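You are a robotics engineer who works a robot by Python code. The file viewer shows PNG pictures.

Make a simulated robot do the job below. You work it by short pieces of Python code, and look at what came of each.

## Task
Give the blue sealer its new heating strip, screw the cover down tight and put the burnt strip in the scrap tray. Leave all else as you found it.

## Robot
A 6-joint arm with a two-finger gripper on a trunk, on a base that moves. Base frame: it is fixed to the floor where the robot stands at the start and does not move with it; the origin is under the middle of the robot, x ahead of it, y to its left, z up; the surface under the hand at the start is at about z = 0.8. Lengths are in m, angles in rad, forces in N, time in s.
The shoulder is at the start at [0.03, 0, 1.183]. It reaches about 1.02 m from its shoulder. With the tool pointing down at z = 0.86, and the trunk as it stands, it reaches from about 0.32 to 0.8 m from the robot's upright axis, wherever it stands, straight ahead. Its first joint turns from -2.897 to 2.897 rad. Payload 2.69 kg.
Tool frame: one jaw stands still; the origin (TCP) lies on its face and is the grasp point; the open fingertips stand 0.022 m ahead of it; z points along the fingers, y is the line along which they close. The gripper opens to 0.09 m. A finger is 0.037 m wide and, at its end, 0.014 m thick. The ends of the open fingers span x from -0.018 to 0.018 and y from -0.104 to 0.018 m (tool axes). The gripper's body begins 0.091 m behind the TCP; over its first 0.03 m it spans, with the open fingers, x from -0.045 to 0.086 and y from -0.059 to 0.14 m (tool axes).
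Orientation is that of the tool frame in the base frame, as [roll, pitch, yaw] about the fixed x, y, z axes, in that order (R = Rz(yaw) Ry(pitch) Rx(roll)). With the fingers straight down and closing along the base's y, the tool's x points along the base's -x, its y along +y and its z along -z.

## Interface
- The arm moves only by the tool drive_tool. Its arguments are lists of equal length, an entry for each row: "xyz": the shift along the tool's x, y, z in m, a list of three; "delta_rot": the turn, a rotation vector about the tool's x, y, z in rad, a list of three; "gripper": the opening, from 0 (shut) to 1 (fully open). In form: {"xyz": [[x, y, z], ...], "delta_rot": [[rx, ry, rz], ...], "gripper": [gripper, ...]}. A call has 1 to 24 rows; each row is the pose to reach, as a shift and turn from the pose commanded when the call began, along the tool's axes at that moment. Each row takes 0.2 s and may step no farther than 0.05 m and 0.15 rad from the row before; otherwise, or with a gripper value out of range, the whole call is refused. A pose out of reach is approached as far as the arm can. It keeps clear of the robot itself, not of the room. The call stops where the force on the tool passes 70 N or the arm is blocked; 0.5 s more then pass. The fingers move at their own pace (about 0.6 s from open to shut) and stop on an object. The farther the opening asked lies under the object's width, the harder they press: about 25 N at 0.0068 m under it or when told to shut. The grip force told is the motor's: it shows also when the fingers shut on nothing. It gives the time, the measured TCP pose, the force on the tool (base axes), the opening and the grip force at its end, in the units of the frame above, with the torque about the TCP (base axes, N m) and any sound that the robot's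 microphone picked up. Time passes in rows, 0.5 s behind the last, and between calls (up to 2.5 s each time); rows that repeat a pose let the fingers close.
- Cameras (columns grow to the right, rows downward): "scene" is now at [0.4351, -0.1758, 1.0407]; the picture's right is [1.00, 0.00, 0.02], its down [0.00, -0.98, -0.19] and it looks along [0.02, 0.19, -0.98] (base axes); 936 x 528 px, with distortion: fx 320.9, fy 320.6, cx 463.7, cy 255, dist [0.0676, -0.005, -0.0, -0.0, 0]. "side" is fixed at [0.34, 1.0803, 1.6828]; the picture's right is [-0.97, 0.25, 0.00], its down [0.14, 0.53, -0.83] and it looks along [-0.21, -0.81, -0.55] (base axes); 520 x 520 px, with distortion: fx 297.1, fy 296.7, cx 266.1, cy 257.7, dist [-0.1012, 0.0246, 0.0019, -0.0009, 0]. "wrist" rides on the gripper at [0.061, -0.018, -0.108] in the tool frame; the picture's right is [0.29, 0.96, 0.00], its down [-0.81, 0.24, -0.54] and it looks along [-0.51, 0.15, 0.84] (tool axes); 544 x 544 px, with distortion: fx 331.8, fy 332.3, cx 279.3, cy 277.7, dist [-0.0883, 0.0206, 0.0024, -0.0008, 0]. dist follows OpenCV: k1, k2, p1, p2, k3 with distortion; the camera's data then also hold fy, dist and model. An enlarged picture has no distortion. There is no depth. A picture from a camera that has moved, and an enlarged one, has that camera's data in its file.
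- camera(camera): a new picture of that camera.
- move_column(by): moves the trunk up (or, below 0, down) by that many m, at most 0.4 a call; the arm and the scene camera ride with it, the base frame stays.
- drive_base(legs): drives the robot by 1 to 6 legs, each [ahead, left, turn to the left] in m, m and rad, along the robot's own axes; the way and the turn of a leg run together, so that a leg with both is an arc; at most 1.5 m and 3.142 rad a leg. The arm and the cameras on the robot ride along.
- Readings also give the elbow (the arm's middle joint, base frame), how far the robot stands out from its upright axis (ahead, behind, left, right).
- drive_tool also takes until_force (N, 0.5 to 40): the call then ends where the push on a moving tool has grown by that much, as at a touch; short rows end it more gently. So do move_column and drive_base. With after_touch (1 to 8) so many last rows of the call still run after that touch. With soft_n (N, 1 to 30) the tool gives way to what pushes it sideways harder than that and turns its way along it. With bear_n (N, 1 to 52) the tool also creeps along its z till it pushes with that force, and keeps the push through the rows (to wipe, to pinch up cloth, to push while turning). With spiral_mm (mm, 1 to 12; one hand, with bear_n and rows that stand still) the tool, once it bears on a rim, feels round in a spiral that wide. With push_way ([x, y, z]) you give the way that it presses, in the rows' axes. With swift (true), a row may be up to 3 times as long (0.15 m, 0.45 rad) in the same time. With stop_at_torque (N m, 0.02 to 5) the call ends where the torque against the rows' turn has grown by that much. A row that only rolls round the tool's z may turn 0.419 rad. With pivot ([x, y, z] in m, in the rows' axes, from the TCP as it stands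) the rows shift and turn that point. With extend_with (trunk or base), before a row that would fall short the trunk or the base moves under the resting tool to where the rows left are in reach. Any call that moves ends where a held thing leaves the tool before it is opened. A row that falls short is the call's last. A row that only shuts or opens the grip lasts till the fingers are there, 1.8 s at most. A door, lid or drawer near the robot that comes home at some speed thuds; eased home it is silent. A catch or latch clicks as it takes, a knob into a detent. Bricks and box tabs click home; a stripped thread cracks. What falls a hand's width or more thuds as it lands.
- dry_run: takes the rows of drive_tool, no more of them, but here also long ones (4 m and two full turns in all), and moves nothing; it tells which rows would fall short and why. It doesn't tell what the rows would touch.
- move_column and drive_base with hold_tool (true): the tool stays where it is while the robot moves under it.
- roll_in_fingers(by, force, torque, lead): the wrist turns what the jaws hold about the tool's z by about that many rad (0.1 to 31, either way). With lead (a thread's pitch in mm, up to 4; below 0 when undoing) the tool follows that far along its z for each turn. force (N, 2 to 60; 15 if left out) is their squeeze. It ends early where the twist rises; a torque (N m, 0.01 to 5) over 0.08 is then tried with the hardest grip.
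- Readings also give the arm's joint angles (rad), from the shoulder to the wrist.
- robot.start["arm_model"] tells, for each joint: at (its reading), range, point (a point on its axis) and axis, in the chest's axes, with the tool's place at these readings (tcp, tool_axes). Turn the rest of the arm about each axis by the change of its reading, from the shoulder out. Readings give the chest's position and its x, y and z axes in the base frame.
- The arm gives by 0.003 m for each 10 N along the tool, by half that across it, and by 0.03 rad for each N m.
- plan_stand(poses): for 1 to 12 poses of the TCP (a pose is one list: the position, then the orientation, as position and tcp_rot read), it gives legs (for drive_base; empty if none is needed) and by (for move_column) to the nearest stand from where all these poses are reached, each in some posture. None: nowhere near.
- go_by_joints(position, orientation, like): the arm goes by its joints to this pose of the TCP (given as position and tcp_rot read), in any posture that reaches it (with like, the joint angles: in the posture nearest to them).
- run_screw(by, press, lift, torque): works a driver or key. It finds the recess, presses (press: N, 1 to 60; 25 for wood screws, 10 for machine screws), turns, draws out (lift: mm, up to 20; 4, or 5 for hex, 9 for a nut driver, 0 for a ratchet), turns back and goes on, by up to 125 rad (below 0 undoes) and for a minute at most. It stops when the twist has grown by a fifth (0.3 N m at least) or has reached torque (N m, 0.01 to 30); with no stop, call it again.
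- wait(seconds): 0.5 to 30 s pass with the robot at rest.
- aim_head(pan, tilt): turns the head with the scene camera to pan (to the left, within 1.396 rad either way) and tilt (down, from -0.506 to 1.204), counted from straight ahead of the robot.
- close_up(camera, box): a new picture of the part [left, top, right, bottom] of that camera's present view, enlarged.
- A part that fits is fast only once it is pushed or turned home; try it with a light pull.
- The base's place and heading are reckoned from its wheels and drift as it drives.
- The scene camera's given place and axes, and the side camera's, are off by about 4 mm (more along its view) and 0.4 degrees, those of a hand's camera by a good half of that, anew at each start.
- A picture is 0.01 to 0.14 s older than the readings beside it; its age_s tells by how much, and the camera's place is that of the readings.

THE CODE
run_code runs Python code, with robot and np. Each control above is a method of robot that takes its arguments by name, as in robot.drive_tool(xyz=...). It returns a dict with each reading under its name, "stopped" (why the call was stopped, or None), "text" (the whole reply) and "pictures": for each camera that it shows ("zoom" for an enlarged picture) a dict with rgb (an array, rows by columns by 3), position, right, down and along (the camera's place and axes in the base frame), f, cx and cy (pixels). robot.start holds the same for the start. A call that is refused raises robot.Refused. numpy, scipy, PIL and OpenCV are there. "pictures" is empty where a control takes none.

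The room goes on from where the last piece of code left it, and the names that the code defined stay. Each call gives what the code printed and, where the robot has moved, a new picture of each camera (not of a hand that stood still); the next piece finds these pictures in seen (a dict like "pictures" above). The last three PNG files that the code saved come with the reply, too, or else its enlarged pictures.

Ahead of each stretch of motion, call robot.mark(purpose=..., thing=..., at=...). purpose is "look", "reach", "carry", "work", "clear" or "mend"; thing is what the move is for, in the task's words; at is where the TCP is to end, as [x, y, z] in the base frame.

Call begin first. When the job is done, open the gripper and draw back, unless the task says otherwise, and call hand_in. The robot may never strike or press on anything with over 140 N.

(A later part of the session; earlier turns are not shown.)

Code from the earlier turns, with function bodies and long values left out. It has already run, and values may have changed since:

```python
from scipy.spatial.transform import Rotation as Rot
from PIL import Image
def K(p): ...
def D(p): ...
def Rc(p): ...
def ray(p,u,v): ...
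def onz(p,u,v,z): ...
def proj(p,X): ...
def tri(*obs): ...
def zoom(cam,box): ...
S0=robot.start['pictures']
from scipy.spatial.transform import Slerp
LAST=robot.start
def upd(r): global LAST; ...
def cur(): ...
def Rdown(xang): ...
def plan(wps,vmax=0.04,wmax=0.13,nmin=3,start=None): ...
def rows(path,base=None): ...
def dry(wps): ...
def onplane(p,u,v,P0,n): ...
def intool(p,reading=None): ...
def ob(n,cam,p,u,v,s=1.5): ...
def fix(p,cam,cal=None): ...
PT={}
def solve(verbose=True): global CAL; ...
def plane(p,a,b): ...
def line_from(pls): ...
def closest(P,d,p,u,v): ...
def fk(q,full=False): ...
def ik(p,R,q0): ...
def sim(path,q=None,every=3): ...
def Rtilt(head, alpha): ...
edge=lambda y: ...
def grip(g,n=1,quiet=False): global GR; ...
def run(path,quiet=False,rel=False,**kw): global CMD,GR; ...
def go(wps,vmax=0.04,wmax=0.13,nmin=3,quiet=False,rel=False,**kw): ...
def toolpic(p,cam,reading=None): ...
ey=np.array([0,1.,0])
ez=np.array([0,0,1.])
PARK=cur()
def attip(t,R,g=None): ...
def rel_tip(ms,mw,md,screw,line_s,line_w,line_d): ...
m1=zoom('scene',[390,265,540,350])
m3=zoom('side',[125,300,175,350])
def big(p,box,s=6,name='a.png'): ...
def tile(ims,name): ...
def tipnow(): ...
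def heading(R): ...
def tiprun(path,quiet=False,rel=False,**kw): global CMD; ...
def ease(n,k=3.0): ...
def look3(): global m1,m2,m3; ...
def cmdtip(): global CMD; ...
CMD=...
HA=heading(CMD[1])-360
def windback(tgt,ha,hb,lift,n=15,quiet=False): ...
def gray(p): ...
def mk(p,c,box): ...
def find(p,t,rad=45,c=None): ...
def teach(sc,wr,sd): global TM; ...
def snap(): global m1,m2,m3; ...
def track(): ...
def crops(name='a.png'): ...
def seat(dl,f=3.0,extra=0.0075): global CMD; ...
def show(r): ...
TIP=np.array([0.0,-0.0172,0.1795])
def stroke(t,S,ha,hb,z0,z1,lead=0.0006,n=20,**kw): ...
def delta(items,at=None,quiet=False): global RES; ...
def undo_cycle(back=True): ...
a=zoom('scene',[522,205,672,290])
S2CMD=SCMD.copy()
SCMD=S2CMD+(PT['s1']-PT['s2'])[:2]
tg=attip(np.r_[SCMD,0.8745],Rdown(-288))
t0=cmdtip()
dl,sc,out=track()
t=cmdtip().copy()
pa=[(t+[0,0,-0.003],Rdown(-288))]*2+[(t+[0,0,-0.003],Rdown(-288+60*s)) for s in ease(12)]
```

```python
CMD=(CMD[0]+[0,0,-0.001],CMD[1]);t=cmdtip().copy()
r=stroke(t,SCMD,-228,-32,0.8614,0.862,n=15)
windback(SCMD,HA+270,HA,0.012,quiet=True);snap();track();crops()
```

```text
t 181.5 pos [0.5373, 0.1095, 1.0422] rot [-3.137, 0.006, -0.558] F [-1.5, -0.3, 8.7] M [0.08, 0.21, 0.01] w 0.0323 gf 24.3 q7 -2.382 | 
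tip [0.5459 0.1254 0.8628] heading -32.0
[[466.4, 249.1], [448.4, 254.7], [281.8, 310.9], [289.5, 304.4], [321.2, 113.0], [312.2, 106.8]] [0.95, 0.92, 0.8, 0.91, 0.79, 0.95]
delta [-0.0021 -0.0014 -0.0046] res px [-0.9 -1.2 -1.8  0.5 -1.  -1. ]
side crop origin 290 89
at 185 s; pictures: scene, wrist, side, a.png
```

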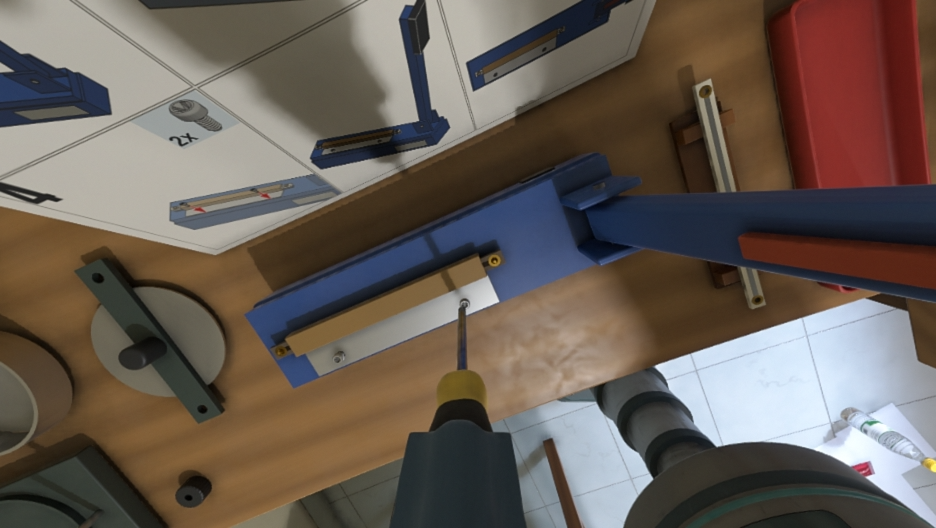

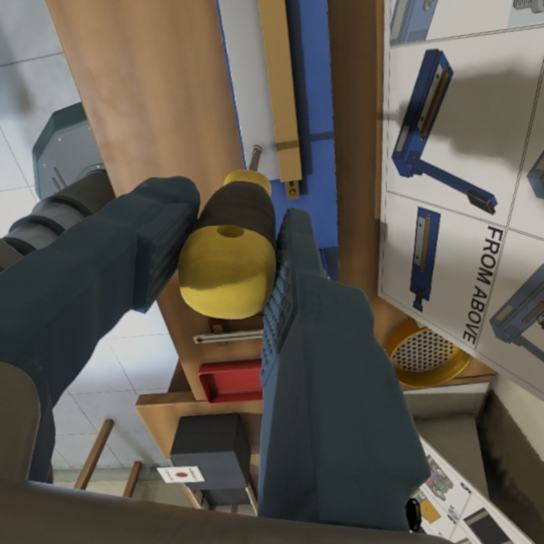

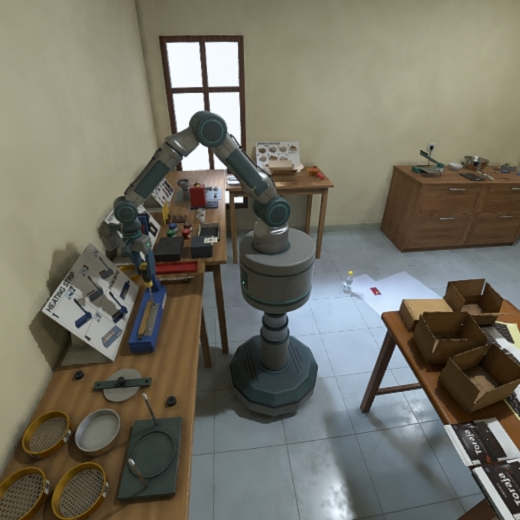

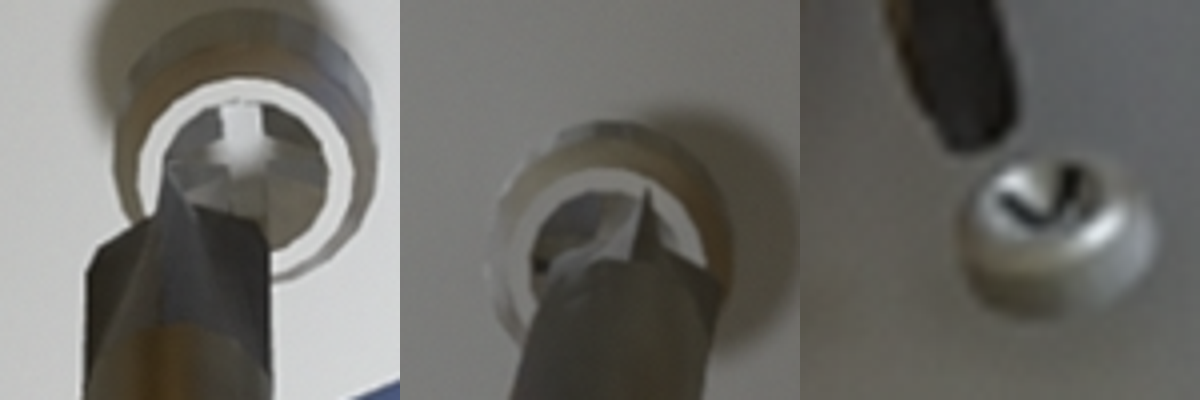

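```python
teach([(466.3,249.3),(449,254)],[(282,311),(289.5,303.3)],[(321.2,113.2),(312,106.8)])
SCMD=SCMD+[-0.0005,-0.0008]
for i in range(6):
    if not undo_cycle(): break
track();crops()
```

```text
[[466.3, 249.3], [449.0, 254.0], [282.0, 311.0], [289.5, 303.3], [321.2, 113.2], [312.0, 106.8]] [1.0, 1.0, 1.0, 1.0, 1.0, 1.0]
delta [-0.002  -0.0014 -0.0043] res px [-0.2 -1.3 -1.9 -0.3 -1.5 -1.7]
t 187.4 pos [0.56, 0.1139, 1.0426] rot [3.14, -0.002, 1.016] F [0.4, 0.6, 0.8] M [-0.04, -0.04, 0.01] w 0.0323 gf 23.8 q7 2.334 | stopped in row 7: the force on the tool changed by as much as was asked; the commanded pose now lies on the ro
tip [0.5458 0.1231 0.8631] heading 58.2
t 192.1 pos [0.5384, 0.109, 1.0422] rot [-3.138, 0.004, -0.556] F [-0.8, 1.6, 3.6] M [0.16, 0.04, -0.02] w 0.0323 gf 24.4 q7 -2.382 | 
tip [0.5472 0.1245 0.8628] heading -31.9
[[452.7, 243.9], [448.2, 253.4], [283.1, 292.8], [289.4, 302.3], [320.8, 112.0], [311.6, 97.2]] [0.97, 0.92, 0.85, 0.88, 0.88, 0.96]
delta [-0.0016  0.0003 -0.0071] res px [-0.4 -1.6 -2.2 -0.3 -1.6 -1.9]
t 198.1 pos [0.5621, 0.1153, 1.0437] rot [3.14, 0.002, 1.018] F [1.8, -0.2, -1.1] M [-0.11, -0.01, -0.01] w 0.0323 gf 23.7 q7 2.339 | stopped in row 7: the force on the tool changed by as much as was asked; the commanded pose now lies on the ro
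tip [0.5475 0.1239 0.8642] heading 58.3
t 202.6 pos [0.5397, 0.1097, 1.0437] rot [3.14, 0.013, -0.554] F [-2.1, 0.2, 3.5] M [0.08, 0.29, 0.04] w 0.0323 gf 23.9 q7 -2.389 | 
tip [0.5466 0.1253 0.8642] heading -31.7
[[455.9, 246.3], [451.2, 253.9], [282.5, 297.7], [288.5, 305.0], [320.5, 111.2], [312.0, 97.8]] [0.98, 0.93, 0.85, 0.89, 0.89, 0.97]
delta [-0.0015  0.0002 -0.0062] res px [-0.2 -1.6 -2.1 -0.5 -1.5 -2.2]
t 208.6 pos [0.5615, 0.1144, 1.044] rot [-3.14, -0.001, 1.017] F [-0.1, -0.1, 0.4] M [-0.03, -0.06, -0.02] w 0.0323 gf 24.4 q7 2.335 | stopped in row 7: the force on the tool changed by as much as was asked; the commanded pose now lies on the ro
tip [0.5467 0.1237 0.8645] heading 58.3
t 213.2 pos [0.5379, 0.1087, 1.0448] rot [-3.14, 0.012, -0.563] F [-0.8, 0.7, 5.0] M [0.12, 0.15, 0.0] w 0.0323 gf 23.6 q7 -2.382 | 
tip [0.5454 0.1246 0.8653] heading -32.3
[[453.5, 243.8], [445.7, 252.2], [289.1, 299.5], [291.4, 300.7], [320.2, 109.9], [313.8, 100.9]] [0.98, 0.92, 0.85, 0.88, 0.91, 0.98]
delta [-0.001  -0.0005 -0.0046] res px [-0.5 -1.4 -2.  -0.1 -1.3 -1.7]
t 219.2 pos [0.5608, 0.1142, 1.0443] rot [-3.139, 0.001, 1.012] F [-0.6, -0.1, -0.6] M [0.0, 0.04, 0.05] w 0.0323 gf 23.8 q7 2.34 | stopped in row 7: the force on the tool changed by as much as was asked; the commanded pose now lies on the ro
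tip [0.5457 0.1234 0.8648] heading 58.0
t 223.8 pos [0.5376, 0.1086, 1.0452] rot [-3.135, 0.001, -0.56] F [0.0, 1.7, -2.6] M [0.19, -0.03, -0.04] w 0.0323 gf 23.5 q7 -2.381 | 
tip [0.5472 0.1243 0.8658] heading -32.1
[[454.1, 238.6], [455.0, 257.0], [287.2, 295.0], [286.1, 308.0], [319.8, 109.0], [313.6, 92.2]] [0.97, 0.8, 0.83, 0.87, 0.86, 0.94]
delta [-0.0003  0.0004 -0.0078] res px [-0.1 -1.4 -1.9 -0.5 -1.4 -2. ]
t 229.9 pos [0.562, 0.1154, 1.0449] rot [-3.14, -0.001, 1.019] F [-0.1, 0.9, -1.0] M [0.01, 0.0, 0.0] w 0.0323 gf 24.1 q7 2.334 | stopped in row 7: the force on the tool changed by as much as was asked; the commanded pose now lies on the ro
tip [0.5472 0.1247 0.8654] heading 58.4
t 234.5 pos [0.5379, 0.1091, 1.0444] rot [-3.136, 0.01, -0.556] F [-2.1, -0.3, 5.6] M [0.11, 0.22, 0.02] w 0.0323 gf 23.2 q7 -2.391 | 
tip [0.546  0.1255 0.865 ] heading -31.9
[[456.8, 247.1], [449.3, 254.4], [283.7, 300.5], [288.9, 303.7], [319.4, 107.8], [311.8, 97.4]] [0.96, 0.9, 0.85, 0.87, 0.86, 0.96]
delta [-0.0014 -0.0003 -0.0053] res px [-0.4 -1.3 -1.8 -0.2 -1.2 -1.6]
t 240.4 pos [0.5611, 0.1141, 1.0454] rot [-3.139, -0.001, 1.011] F [0.6, -0.6, -1.6] M [-0.06, 0.02, 0.0] w 0.0323 gf 24.0 q7 2.342 | stopped in row 7: the force on the tool changed by as much as was asked; the commanded pose now lies on the ro
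tip [0.5462 0.1236 0.8659] heading 57.9
t 244.9 pos [0.5389, 0.1083, 1.046] rot [-3.139, 0.013, -0.548] F [-1.4, 0.1, 3.6] M [0.12, 0.15, 0.01] w 0.0323 gf 23.8 q7 -2.398 | 
tip [0.5461 0.1246 0.8666] heading -31.4
[[459.2, 246.9], [451.4, 254.4], [280.9, 300.9], [288.6, 304.4], [319.5, 107.1], [310.9, 93.9]] [0.94, 0.88, 0.81, 0.87, 0.83, 0.95]
delta [-0.0018 -0.0002 -0.0062] res px [ 0.3 -1.4 -1.6 -1.2 -0.9 -2.8]
side crop origin 289 76
at 249 s; pictures: scene, wrist, side, a.png
```

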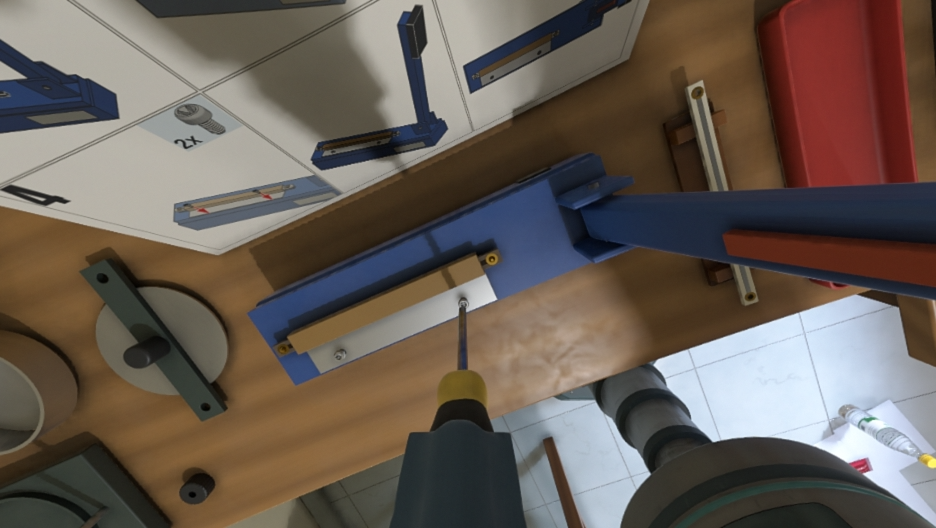

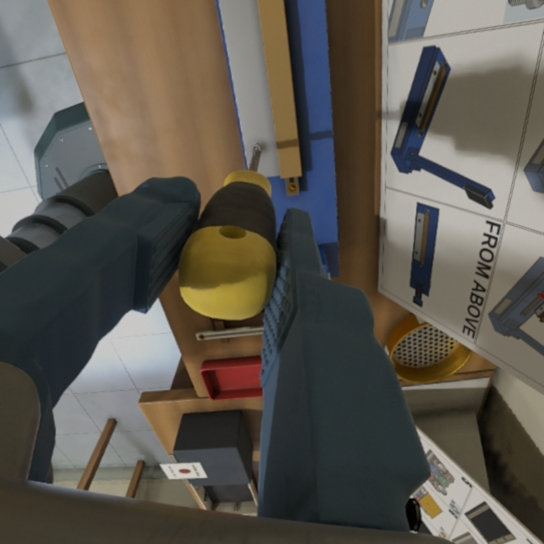

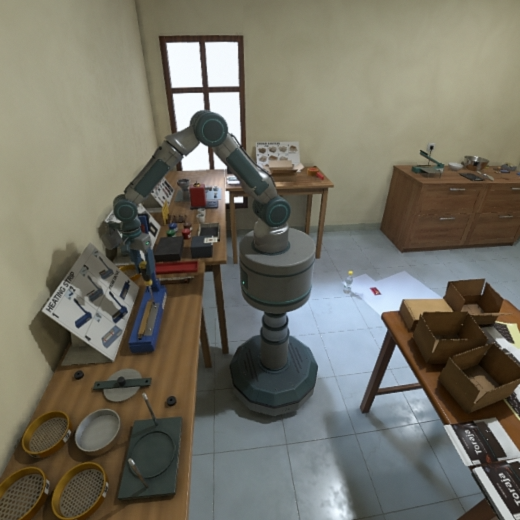

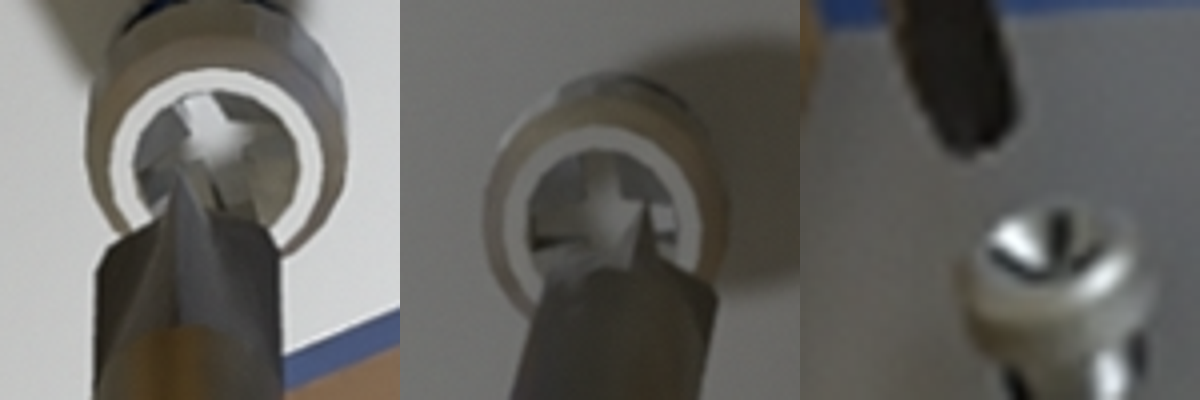

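```python
dl,sc,out=track()
r=seat(dl);t=cmdtip().copy()
r=stroke(t,SCMD,HA,HA+190,t[2]-0.0013,t[2]-0.0012,n=15)
S1CMD=SCMD.copy();TM1=TM
pP,RP=PARK;pP=pP-RP[:,2]*0.001;tP=pP+RP@TIP
R0=CMD[1];sl=Slerp([0,1],Rot.from_matrix([RP,R0]));t0=cmdtip()
r=tiprun([(t0+[0,0,z],R0) for z in(.004,.01,.02)])
snap();a=big(m3,(290,75,350,135),8);b=big(m3,(230,300,290,360),8);tile([a,b],'a.png')
w=[attip([0.55,0.16,0.915],sl(.85).as_matrix()),attip([0.545,0.26,0.92],sl(.5).as_matrix()),attip(tP+[-0.015,-0.02,.10],sl(.18).as_matrix()),attip(tP+[-0.001,0,.04],RP),attip(tP+[0,0,.008],RP)]
pa=plan(w,start=CMD);q=sim(pa,every=5)
```

```text
[[459.2, 246.9], [451.4, 254.4], [280.9, 300.9], [288.6, 304.4], [319.5, 107.1], [310.9, 93.9]] [0.94, 0.88, 0.81, 0.87, 0.83, 0.95]
delta [-0.0018 -0.0002 -0.0062] res px [ 0.3 -1.4 -1.6 -1.2 -0.9 -2.8]
t 250.9 pos [0.5612, 0.1142, 1.0474] rot [-3.141, 0.0, 1.019] F [-0.8, -0.3, 0.7] M [-0.02, -0.03, 0.02] w 0.0323 gf 23.9 q7 2.334 | stopped in row 7: the force on the tool changed by as much as was asked; the commanded pose now lies on the ro
tip [0.5465 0.1233 0.8679] heading 58.4
t 254.6 pos [0.533, 0.1292, 1.0468] rot [3.132, 0.001, -1.951] F [0.8, -0.4, -1.0] M [0.01, 0.04, 0.02] w 0.0323 gf 23.3 q7 -0.942 | 
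tip [0.5474 0.1236 0.8671] heading -111.8
t 255.7 pos [0.5318, 0.1302, 1.0663] rot [3.14, -0.002, -1.955] F [0.4, 0.9, -0.7] M [-0.01, -0.02, 0.01] w 0.0323 gf 23.5 q7 -0.934 | 
tip [0.5473 0.1235 0.8868] heading -112.0
0 [0.526 0.145 1.072] [-0.3   0.44  0.    1.87 -0.06  0.83 -0.88] wrist [0.521 0.155 1.31 ] elbow [0.23 0.07 1.53]
5 [0.473 0.284 1.068] [-0.8   0.52  0.    1.86 -0.68  0.96 -0.37] wrist [0.394 0.379 1.272] elbow [0.19 0.17 1.52]
10 [0.406 0.369 1.009] [-1.16  0.78  0.    1.84 -1.09  1.2  -0.14] wrist [0.244 0.491 1.134] elbow [0.16 0.29 1.44]
15 [0.377 0.38  0.9  ] [-1.31  1.18  0.    1.84 -1.47  1.44 -0.03] wrist [0.155 0.46  0.933] elbow [0.13 0.38 1.3 ]
18 [0.377 0.375 0.825] [-1.31  1.4   0.    1.73 -1.57  1.51 -0.01] wrist [0.148 0.436 0.838] elbow [0.14 0.4  1.21]
max joint step 0.134
at 256 s; pictures: scene, wrist, side, a.png
```

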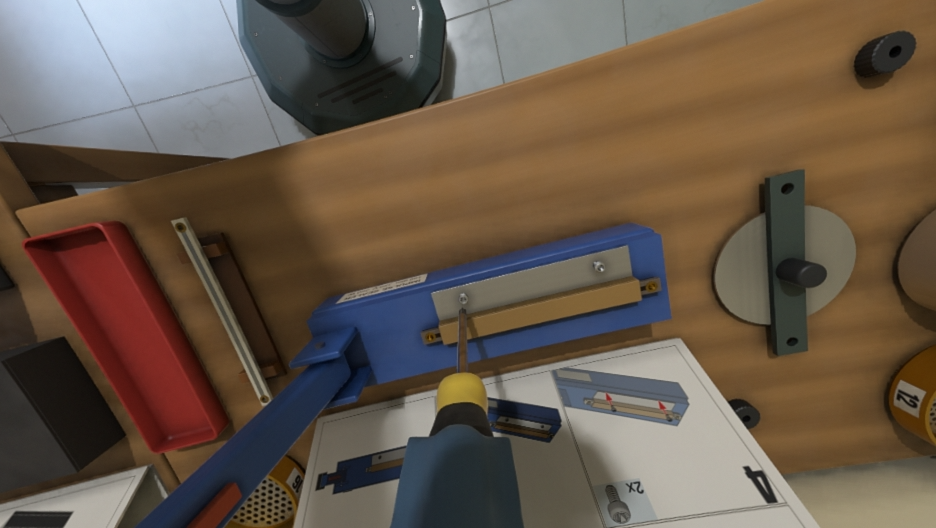

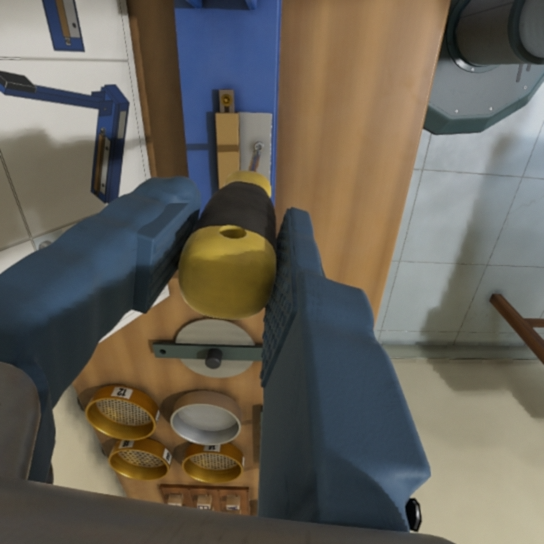

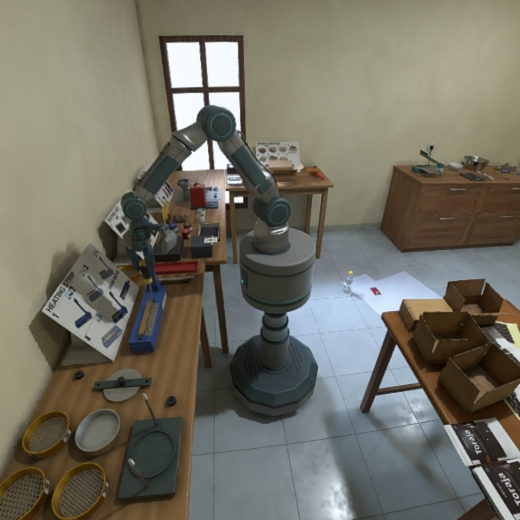

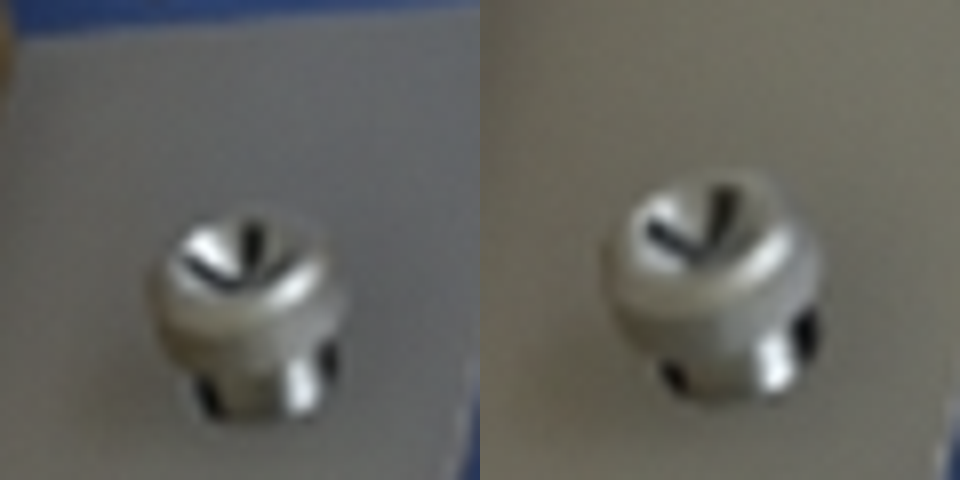

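```python
robot.mark(purpose='carry',thing='screwdriver to the table edge',at=pP.tolist())
r=run(pa)
p0,R0=cur();print(p0-pP,Rot.from_matrix(RP.T@R0).as_rotvec())
r=go([(pP+[0,0,.003],RP),(pP+[0,0,-.003],RP)],vmax=0.003,rel=True,until_force=2.0)
k1=zoom('side',[145,315,245,405]);k3=zoom('scene',[330,165,480,250]);k4=zoom('scene',[320,0,470,85])
```

```text
t 259.9 pos [0.3776, 0.376, 0.8252] rot [-3.078, -1.513, -0.32] F [-0.2, -0.2, -0.8] M [-0.04, 0.02, 0.01] w 0.0323 gf 23.3 q7 -0.002 | 
[0.0002 0.0009 0.0081] [ 0.005  -0.0019  0.0013]
t 261.6 pos [0.3786, 0.3764, 0.8174] rot [-3.123, -1.517, -0.283] F [0.7, 0.3, -1.2] M [0.03, 0.07, 0.03] w 0.0323 gf 23.7 q7 -0.007 | stopped in row 6: the force on the tool changed by as much as was asked; the commanded pose now lies on the ro
at 262 s; pictures: scene, wrist, side, 206_zoom.png, 207_zoom.png, 208_zoom.png
```

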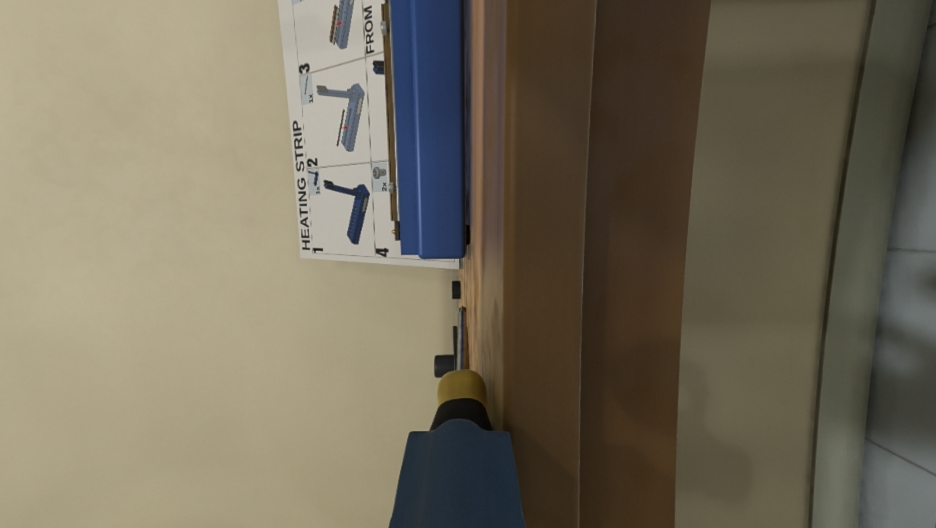

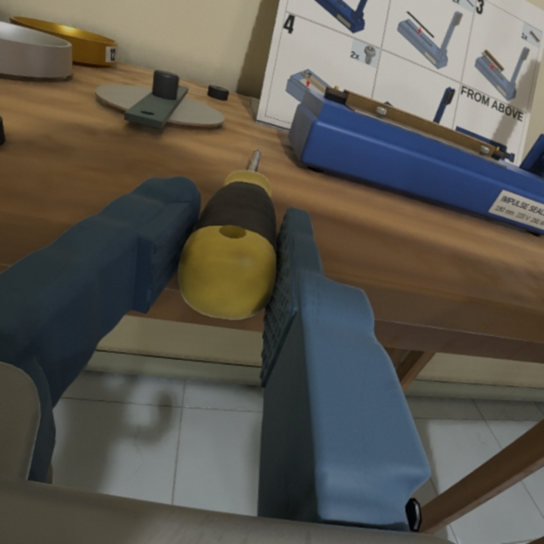

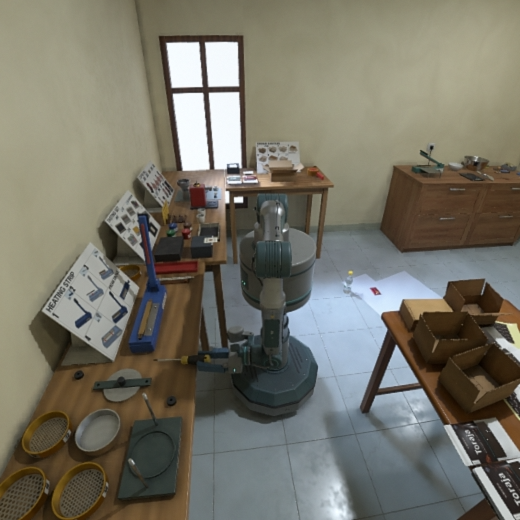

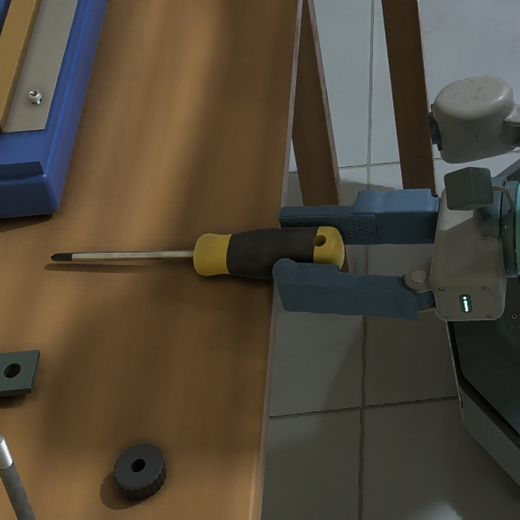

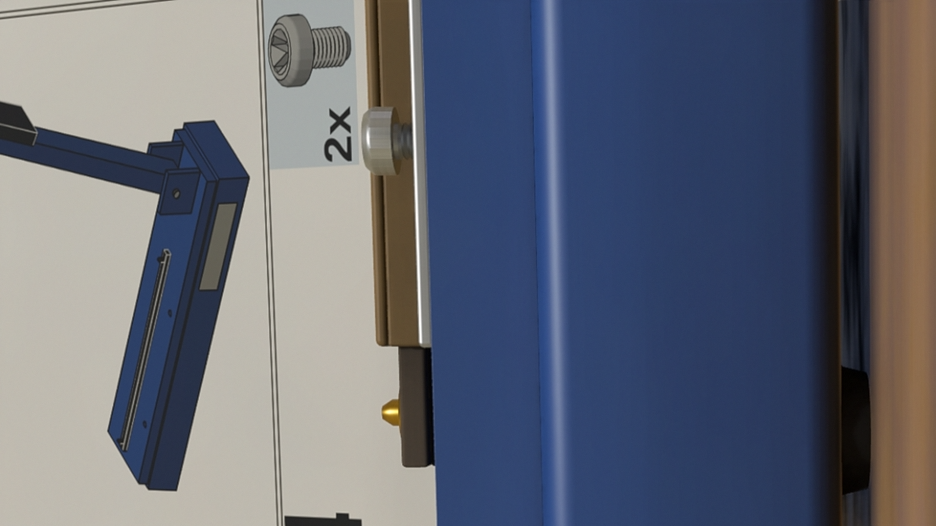

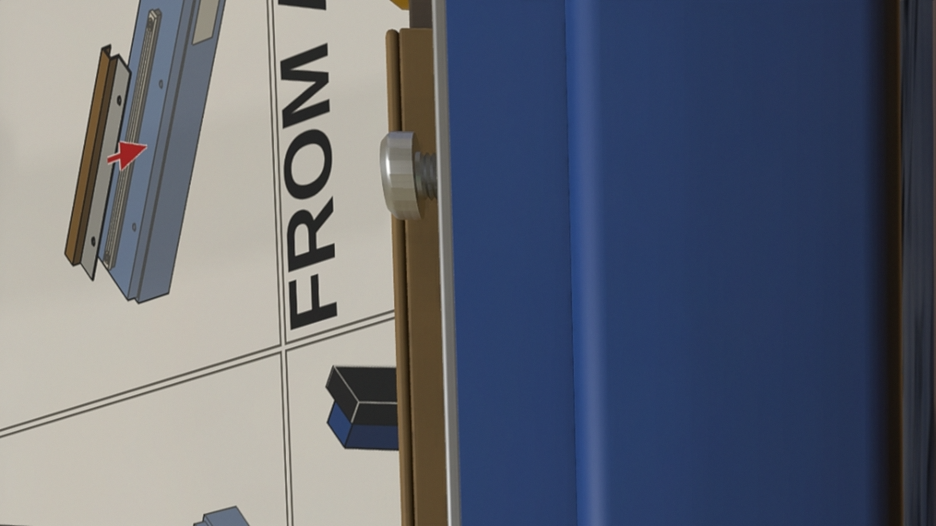

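```python
robot.mark(purpose='clear',thing='screwdriver',at=LAST['position'])
p0,R0=cur();PARK2=cur();CMD=(p0-[0,0,0.001],R0)
r=run([(p0,R0,0.0315/.09),(p0+R0[:,1]*0.0005,R0,0.035/.09),(p0+R0[:,1]*0.0015,R0,0.039/.09),(p0+R0[:,1]*0.0035,R0,0.043/.09),(p0+R0[:,1]*0.005-R0[:,2]*0.003,R0,0.047/.09)],rel=True)
k1=zoom('side',[145,315,245,405])
SS=fix(S0['scene'],'scene')
eu=np.array([np.cos(np.radians(-7.6)),np.sin(np.radians(-7.6)),0]);ev=np.array([-eu[1],eu[0],0])
for n,(u,v,z) in dict(t1=(362,302,.822),t2=(733,351,.822),t3=(738,486,.822),t4=(338,426,.822),near=(340,360,.822),near2=(329,412,.822),far=(741,365,.822),far2=(747,472,.822),fl_near=(363,365,.803),fl_far=(713,410,.803),sieve=(768,360,.80),sieve2=(812,370,.84),box=(478,510,.80),box2=(205,501,.8),blk1=(441,196,.818),blk1b=(437,251,.818),blk2=(637,220,.818),blk2b=(637,276,.818)).items():
    X=onz(SS,u,v,z);print(n,X,round(X@eu,4),round(X@ev,4))
for n in('eyeA','eyeB','e1','e2','s1','s2','rt1','rt2','ro1','ro2','f1','f2'): print(n,round(PT[n]@eu,4),round(PT[n]@ev,4),PT[n][2].round(4))
```

```text
t 263.7 pos [0.3741, 0.3707, 0.8162] rot [-3.114, -1.513, -0.293] F [-0.9, 0.1, 0.2] M [-0.04, -0.01, 0.03] w 0.0469 gf 0.0 q7 0.009 | 
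t1 [ 0.372  -0.1651  0.822 ] 0.3906 -0.1145
t2 [ 0.6118 -0.1944  0.822 ] 0.6322 -0.1118
t3 [ 0.5997 -0.2692  0.822 ] 0.63 -0.1875
t4 [ 0.3633 -0.2394  0.822 ] 0.3918 -0.1893
near [ 0.3609 -0.2016  0.822 ] 0.3844 -0.1521
near2 [ 0.3572 -0.2316  0.822 ] 0.3846 -0.1823
far [ 0.6151 -0.2027  0.822 ] 0.6365 -0.1196
far2 [ 0.6063 -0.2619  0.822 ] 0.6356 -0.1794
fl_near [ 0.3703 -0.2073  0.803 ] 0.3945 -0.1565
fl_far [ 0.6072 -0.2339  0.803 ] 0.6328 -0.1516
sieve [ 0.6516 -0.2016  0.8   ] 0.6725 -0.1136
sieve2 [ 0.638  -0.2022  0.84  ] 0.6592 -0.116
box [ 0.4495 -0.2948  0.8   ] 0.4846 -0.2328
box2 [ 0.2805 -0.2844  0.8   ] 0.3157 -0.2448
blk1 [ 0.4231 -0.088   0.818 ] 0.431 -0.0313
blk1b [ 0.4208 -0.1292  0.818 ] 0.4342 -0.0724
blk2 [ 0.5642 -0.1056  0.818 ] 0.5732 -0.0301
blk2b [ 0.56   -0.1462  0.818 ] 0.5744 -0.0708
eyeA 0.4054 -0.0514 0.8226
eyeB 0.6021 -0.0503 0.822
e1 0.5522 0.1587 0.8724
e2 0.5521 0.3527 0.8704
s1 0.5255 0.1956 0.8672
s2 0.5251 0.3144 0.866
rt1 0.5429 0.1691 0.8746
rt2 0.543 0.3425 0.872
ro1 0.561 0.1691 0.8748
ro2 0.5615 0.3425 0.8722
f1 0.5148 0.1682 0.8633
f2 0.5143 0.3424 0.8615
at 264 s; pictures: scene, wrist, side, 211_zoom.png
```

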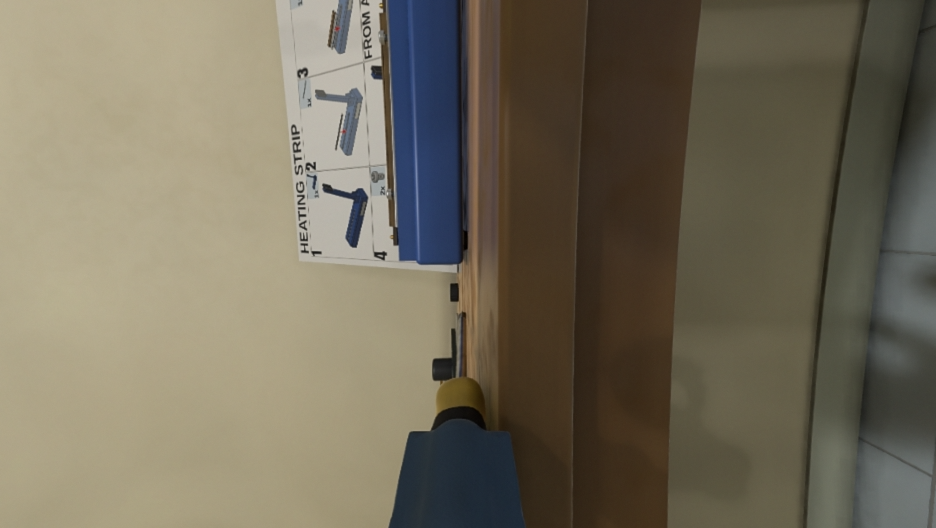

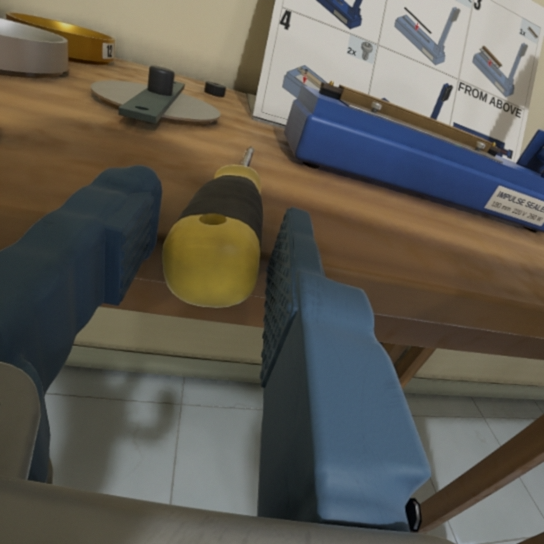

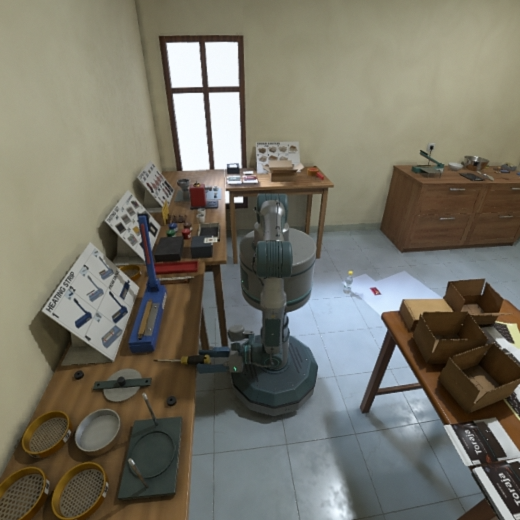

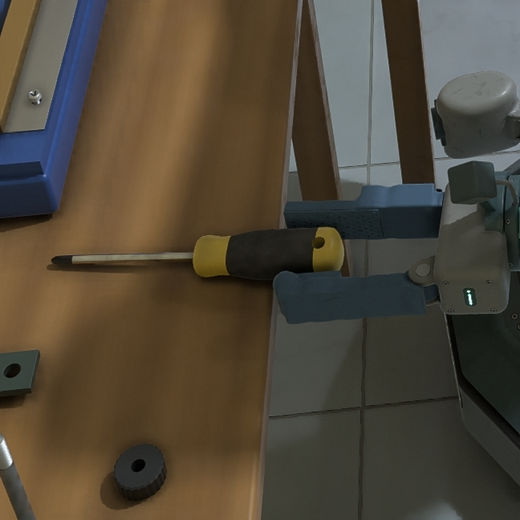

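```python
def UV(u,v,z): return eu*u+ev*v+np.array([0,0,z])
def uv(X): return np.array([X@eu,X@ev,X[2]])
RS=Rdown(-97.6)
p0,R0=cur();sl=Slerp([0,1],Rot.from_matrix([R0,RS]))
TC=UV(0.543,0.2557,0.886)
w=[(p0+[0,0,.05]-R0[:,2]*0.01,R0,0.5),([0.43,0.34,0.93],sl(.4).as_matrix(),0.45),(UV(0.52,0.27,0.95),sl(.9).as_matrix(),0.38),(UV(0.537,0.2557,0.912),RS,0.36)]
pa=plan(w,start=CMD);q=sim(pa,every=5)
robot.mark(purpose='reach',thing='cover',at=TC.tolist())
r=run(pa);print(uv(cur()[0]))
a=zoom('side',[120,285,180,345]);b=zoom('wrist',[130,120,400,390])
```

```text
0 [0.369 0.373 0.838] [-1.32  1.36  0.    1.78 -1.56  1.51  0.01] wrist [0.14  0.435 0.851] elbow [0.13 0.4  1.23]
5 [0.399 0.357 0.917] [-1.2   1.01  0.    1.9  -1.34  1.21 -0.01] wrist [0.208 0.463 1.01 ] elbow [0.16 0.35 1.37]
10 [0.469 0.301 0.94 ] [-0.88  0.78  0.    1.9  -1.06  0.82 -0.18] wrist [0.355 0.403 1.122] elbow [0.23 0.25 1.44]
15 [0.547 0.204 0.95 ] [-0.45  0.71  0.    1.82 -0.34  0.6  -0.85] wrist [0.518 0.242 1.183] elbow [0.29 0.13 1.47]
18 [0.566 0.182 0.912] [-0.32  0.81  0.    1.73  0.01  0.61 -1.13] wrist [0.566 0.182 1.15 ] elbow [0.33 0.11 1.43]
max joint step 0.191
t 267.9 pos [0.5672, 0.1829, 0.9128] rot [3.139, -0.003, -1.704] F [0.9, 1.3, 0.3] M [-0.04, 0.06, 0.01] w 0.0316 gf 0.1 q7 -1.11 | 
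[0.538  0.2563 0.9128]
at 268 s; pictures: scene, wrist, side, 214_zoom.png, 215_zoom.png
```

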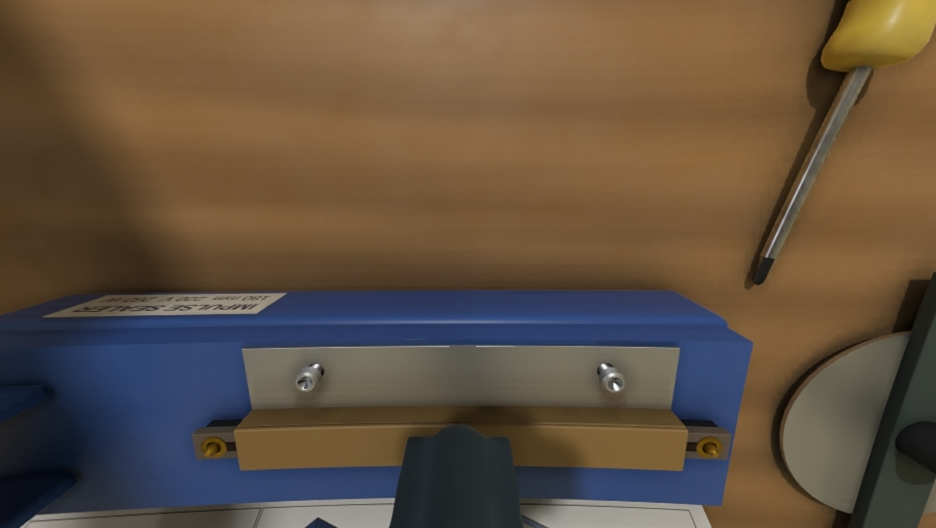

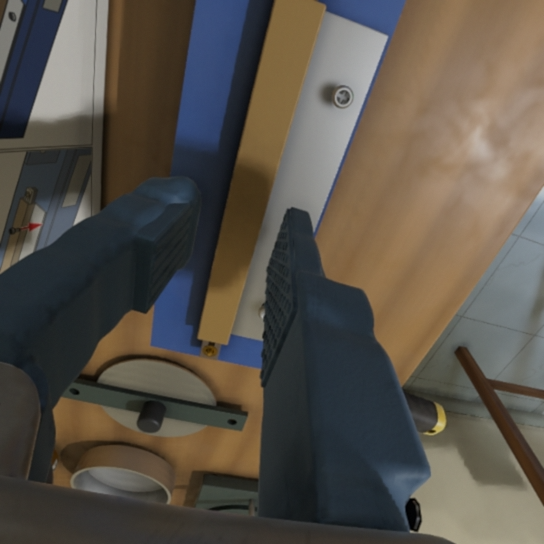

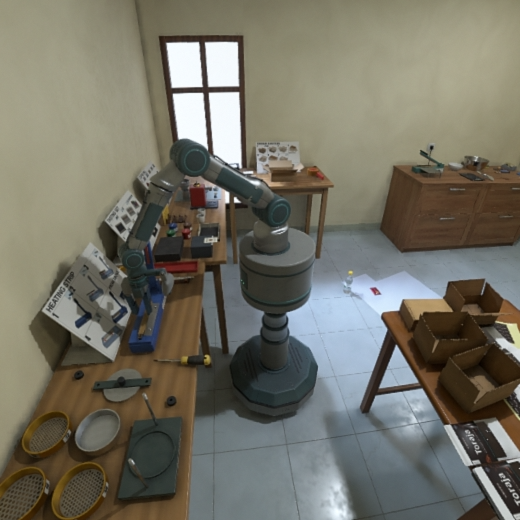

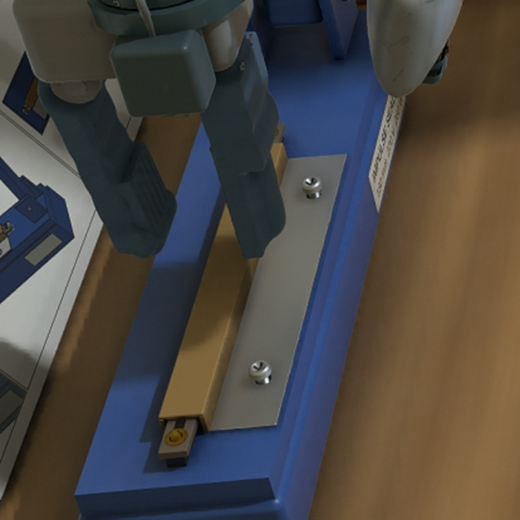

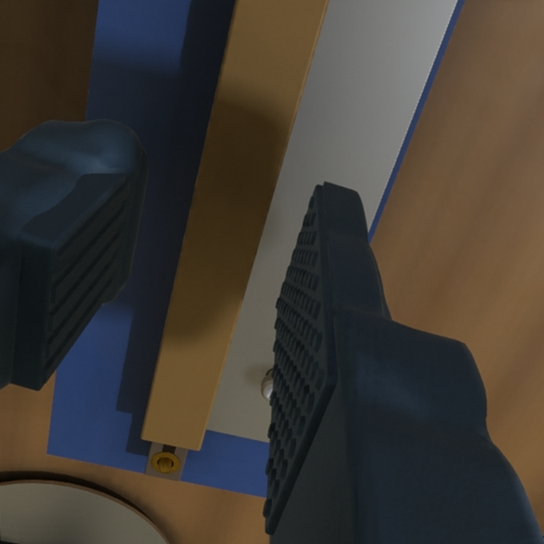

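```python
P6=dict(seen);RD6=LAST
n1=zoom('scene',[170,335,410,470]);n2=zoom('scene',[520,335,760,470]);n3=zoom('wrist',[260,0,410,150]);n4=b
REFSIDE=zoom('side',[125,296,175,346])
Image.fromarray(n1['rgb']).save('a.png');Image.fromarray(n2['rgb']).save('b.png');Image.fromarray(n3['rgb']).save('c.png')
```

```text
at 268 s; pictures: a.png, b.png, c.png
```

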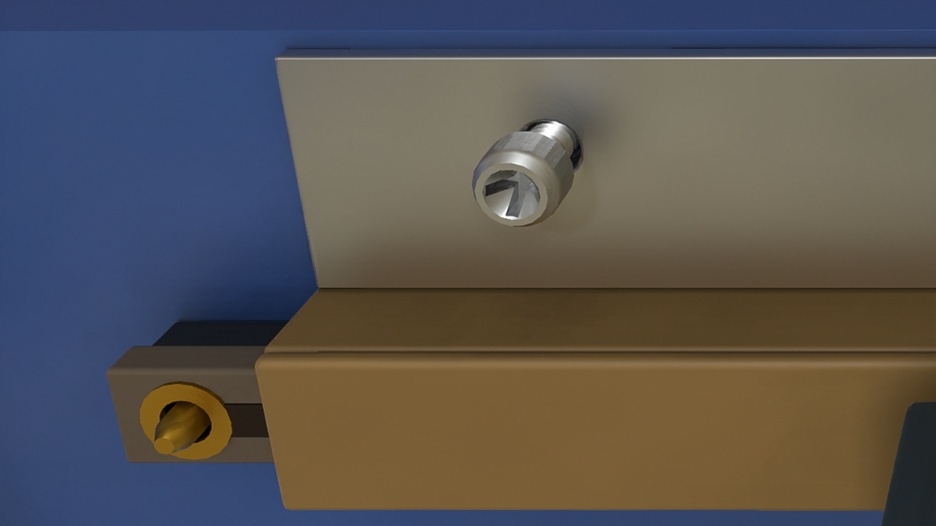

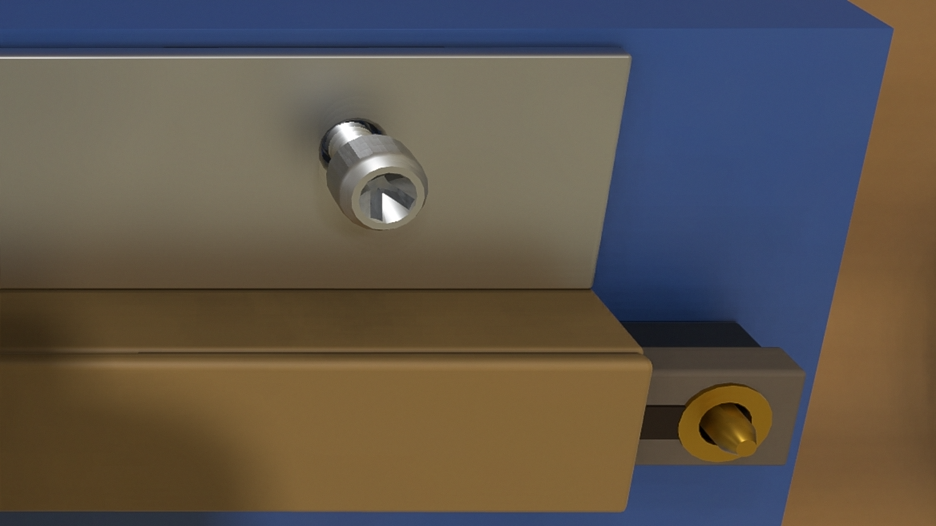

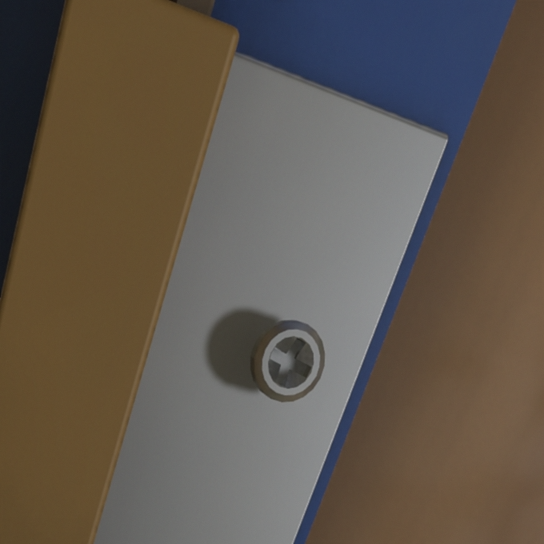

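```python
N1,N2,N3,N4=toolpic(n1,'scene'),toolpic(n2,'scene'),toolpic(n3,'wrist'),toolpic(n4,'wrist')
F={}
F['f1']=tri((N1,276,58),(N3,447,139));F['rt1']=tri((N1,256,364),(N3,238,31));F['s1']=tri((N1,511,195),(N3,291,362));F['fi1']=tri((N1,318,288),(N3,233,56))
F['rt2']=tri((N2,651,365),(N4,200,450));F['ro2']=tri((N2,626,511),(N4,142,440));F['e2']=tri((N2,725.5,422.5),(N4,165.5,463))
for k,v in F.items(): print(k,v)
print('e1',onplane(N1,186,421,[0,0,F['e2'][0][2]],ez),'finger',onplane(N1,910,403,[0,0,.022],ez))
print('pad corner (wrist)',onplane(N4,316,186,[0,0,0],ey))
```

```text
f1 (array([0.0886, 0.0214, 0.0514]), [0.0014, 0.0014])
rt1 (array([ 0.0884, -0.0072,  0.0407]), [0.0013, 0.0013])
s1 (array([0.0614, 0.0109, 0.043 ]), [0.0013, 0.0013])
fi1 (array([ 0.088 , -0.0061,  0.0506]), [0.0014, 0.0014])
rt2 (array([-0.0855, -0.006 ,  0.0402]), [0.0002, 0.0002])
ro2 (array([-0.0858, -0.0241,  0.0398]), [0.0, 0.0])
e2 (array([-0.0964, -0.0153,  0.0424]), [0.0001, 0.0001])
e1 [ 0.0997 -0.0154  0.0424] finger [0.0192 0.0061 0.022 ]
pad corner (wrist) [0.0138 0.     0.0235]
at 268 s; pictures: none, as the robot has not moved
```

```python
r=go([(UV(0.5405,0.2555,0.893),RS,0.33),(UV(0.5425,0.2555,0.8868),RS,0.3),(UV(0.5441,0.2555,0.8860),RS,0.28)],vmax=0.007,rel=True);print(uv(cur()[0]))
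r=grip(0.12);print(uv(cur()[0]))
COVGRIP=cur();COVCMD=CMD
c1=zoom('scene',[110,393,350,528]);c2=zoom('scene',[580,393,820,528]);c3=zoom('side',[125,296,175,346])
```

```text
t 269.3 pos [0.5717, 0.1793, 0.8849] rot [-3.141, 0.001, -1.704] F [-1.1, -0.5, 0.5] M [-0.01, 0.02, 0.03] w 0.0268 gf 0.0 q7 -1.121 | 
[0.543  0.2533 0.8849]
t 270.1 pos [0.571, 0.1793, 0.885] rot [3.14, 0.0, -1.704] F [-0.1, -0.3, -0.1] M [0.0, 0.01, 0.0] w 0.0106 gf 0.0 q7 -1.119 | 
  > mean force: [0.08, 0.14, -0.3]
[0.5423 0.2532 0.885 ]
at 270 s; pictures: scene, wrist, side, 223_zoom.png, 224_zoom.png, 225_zoom.png
```

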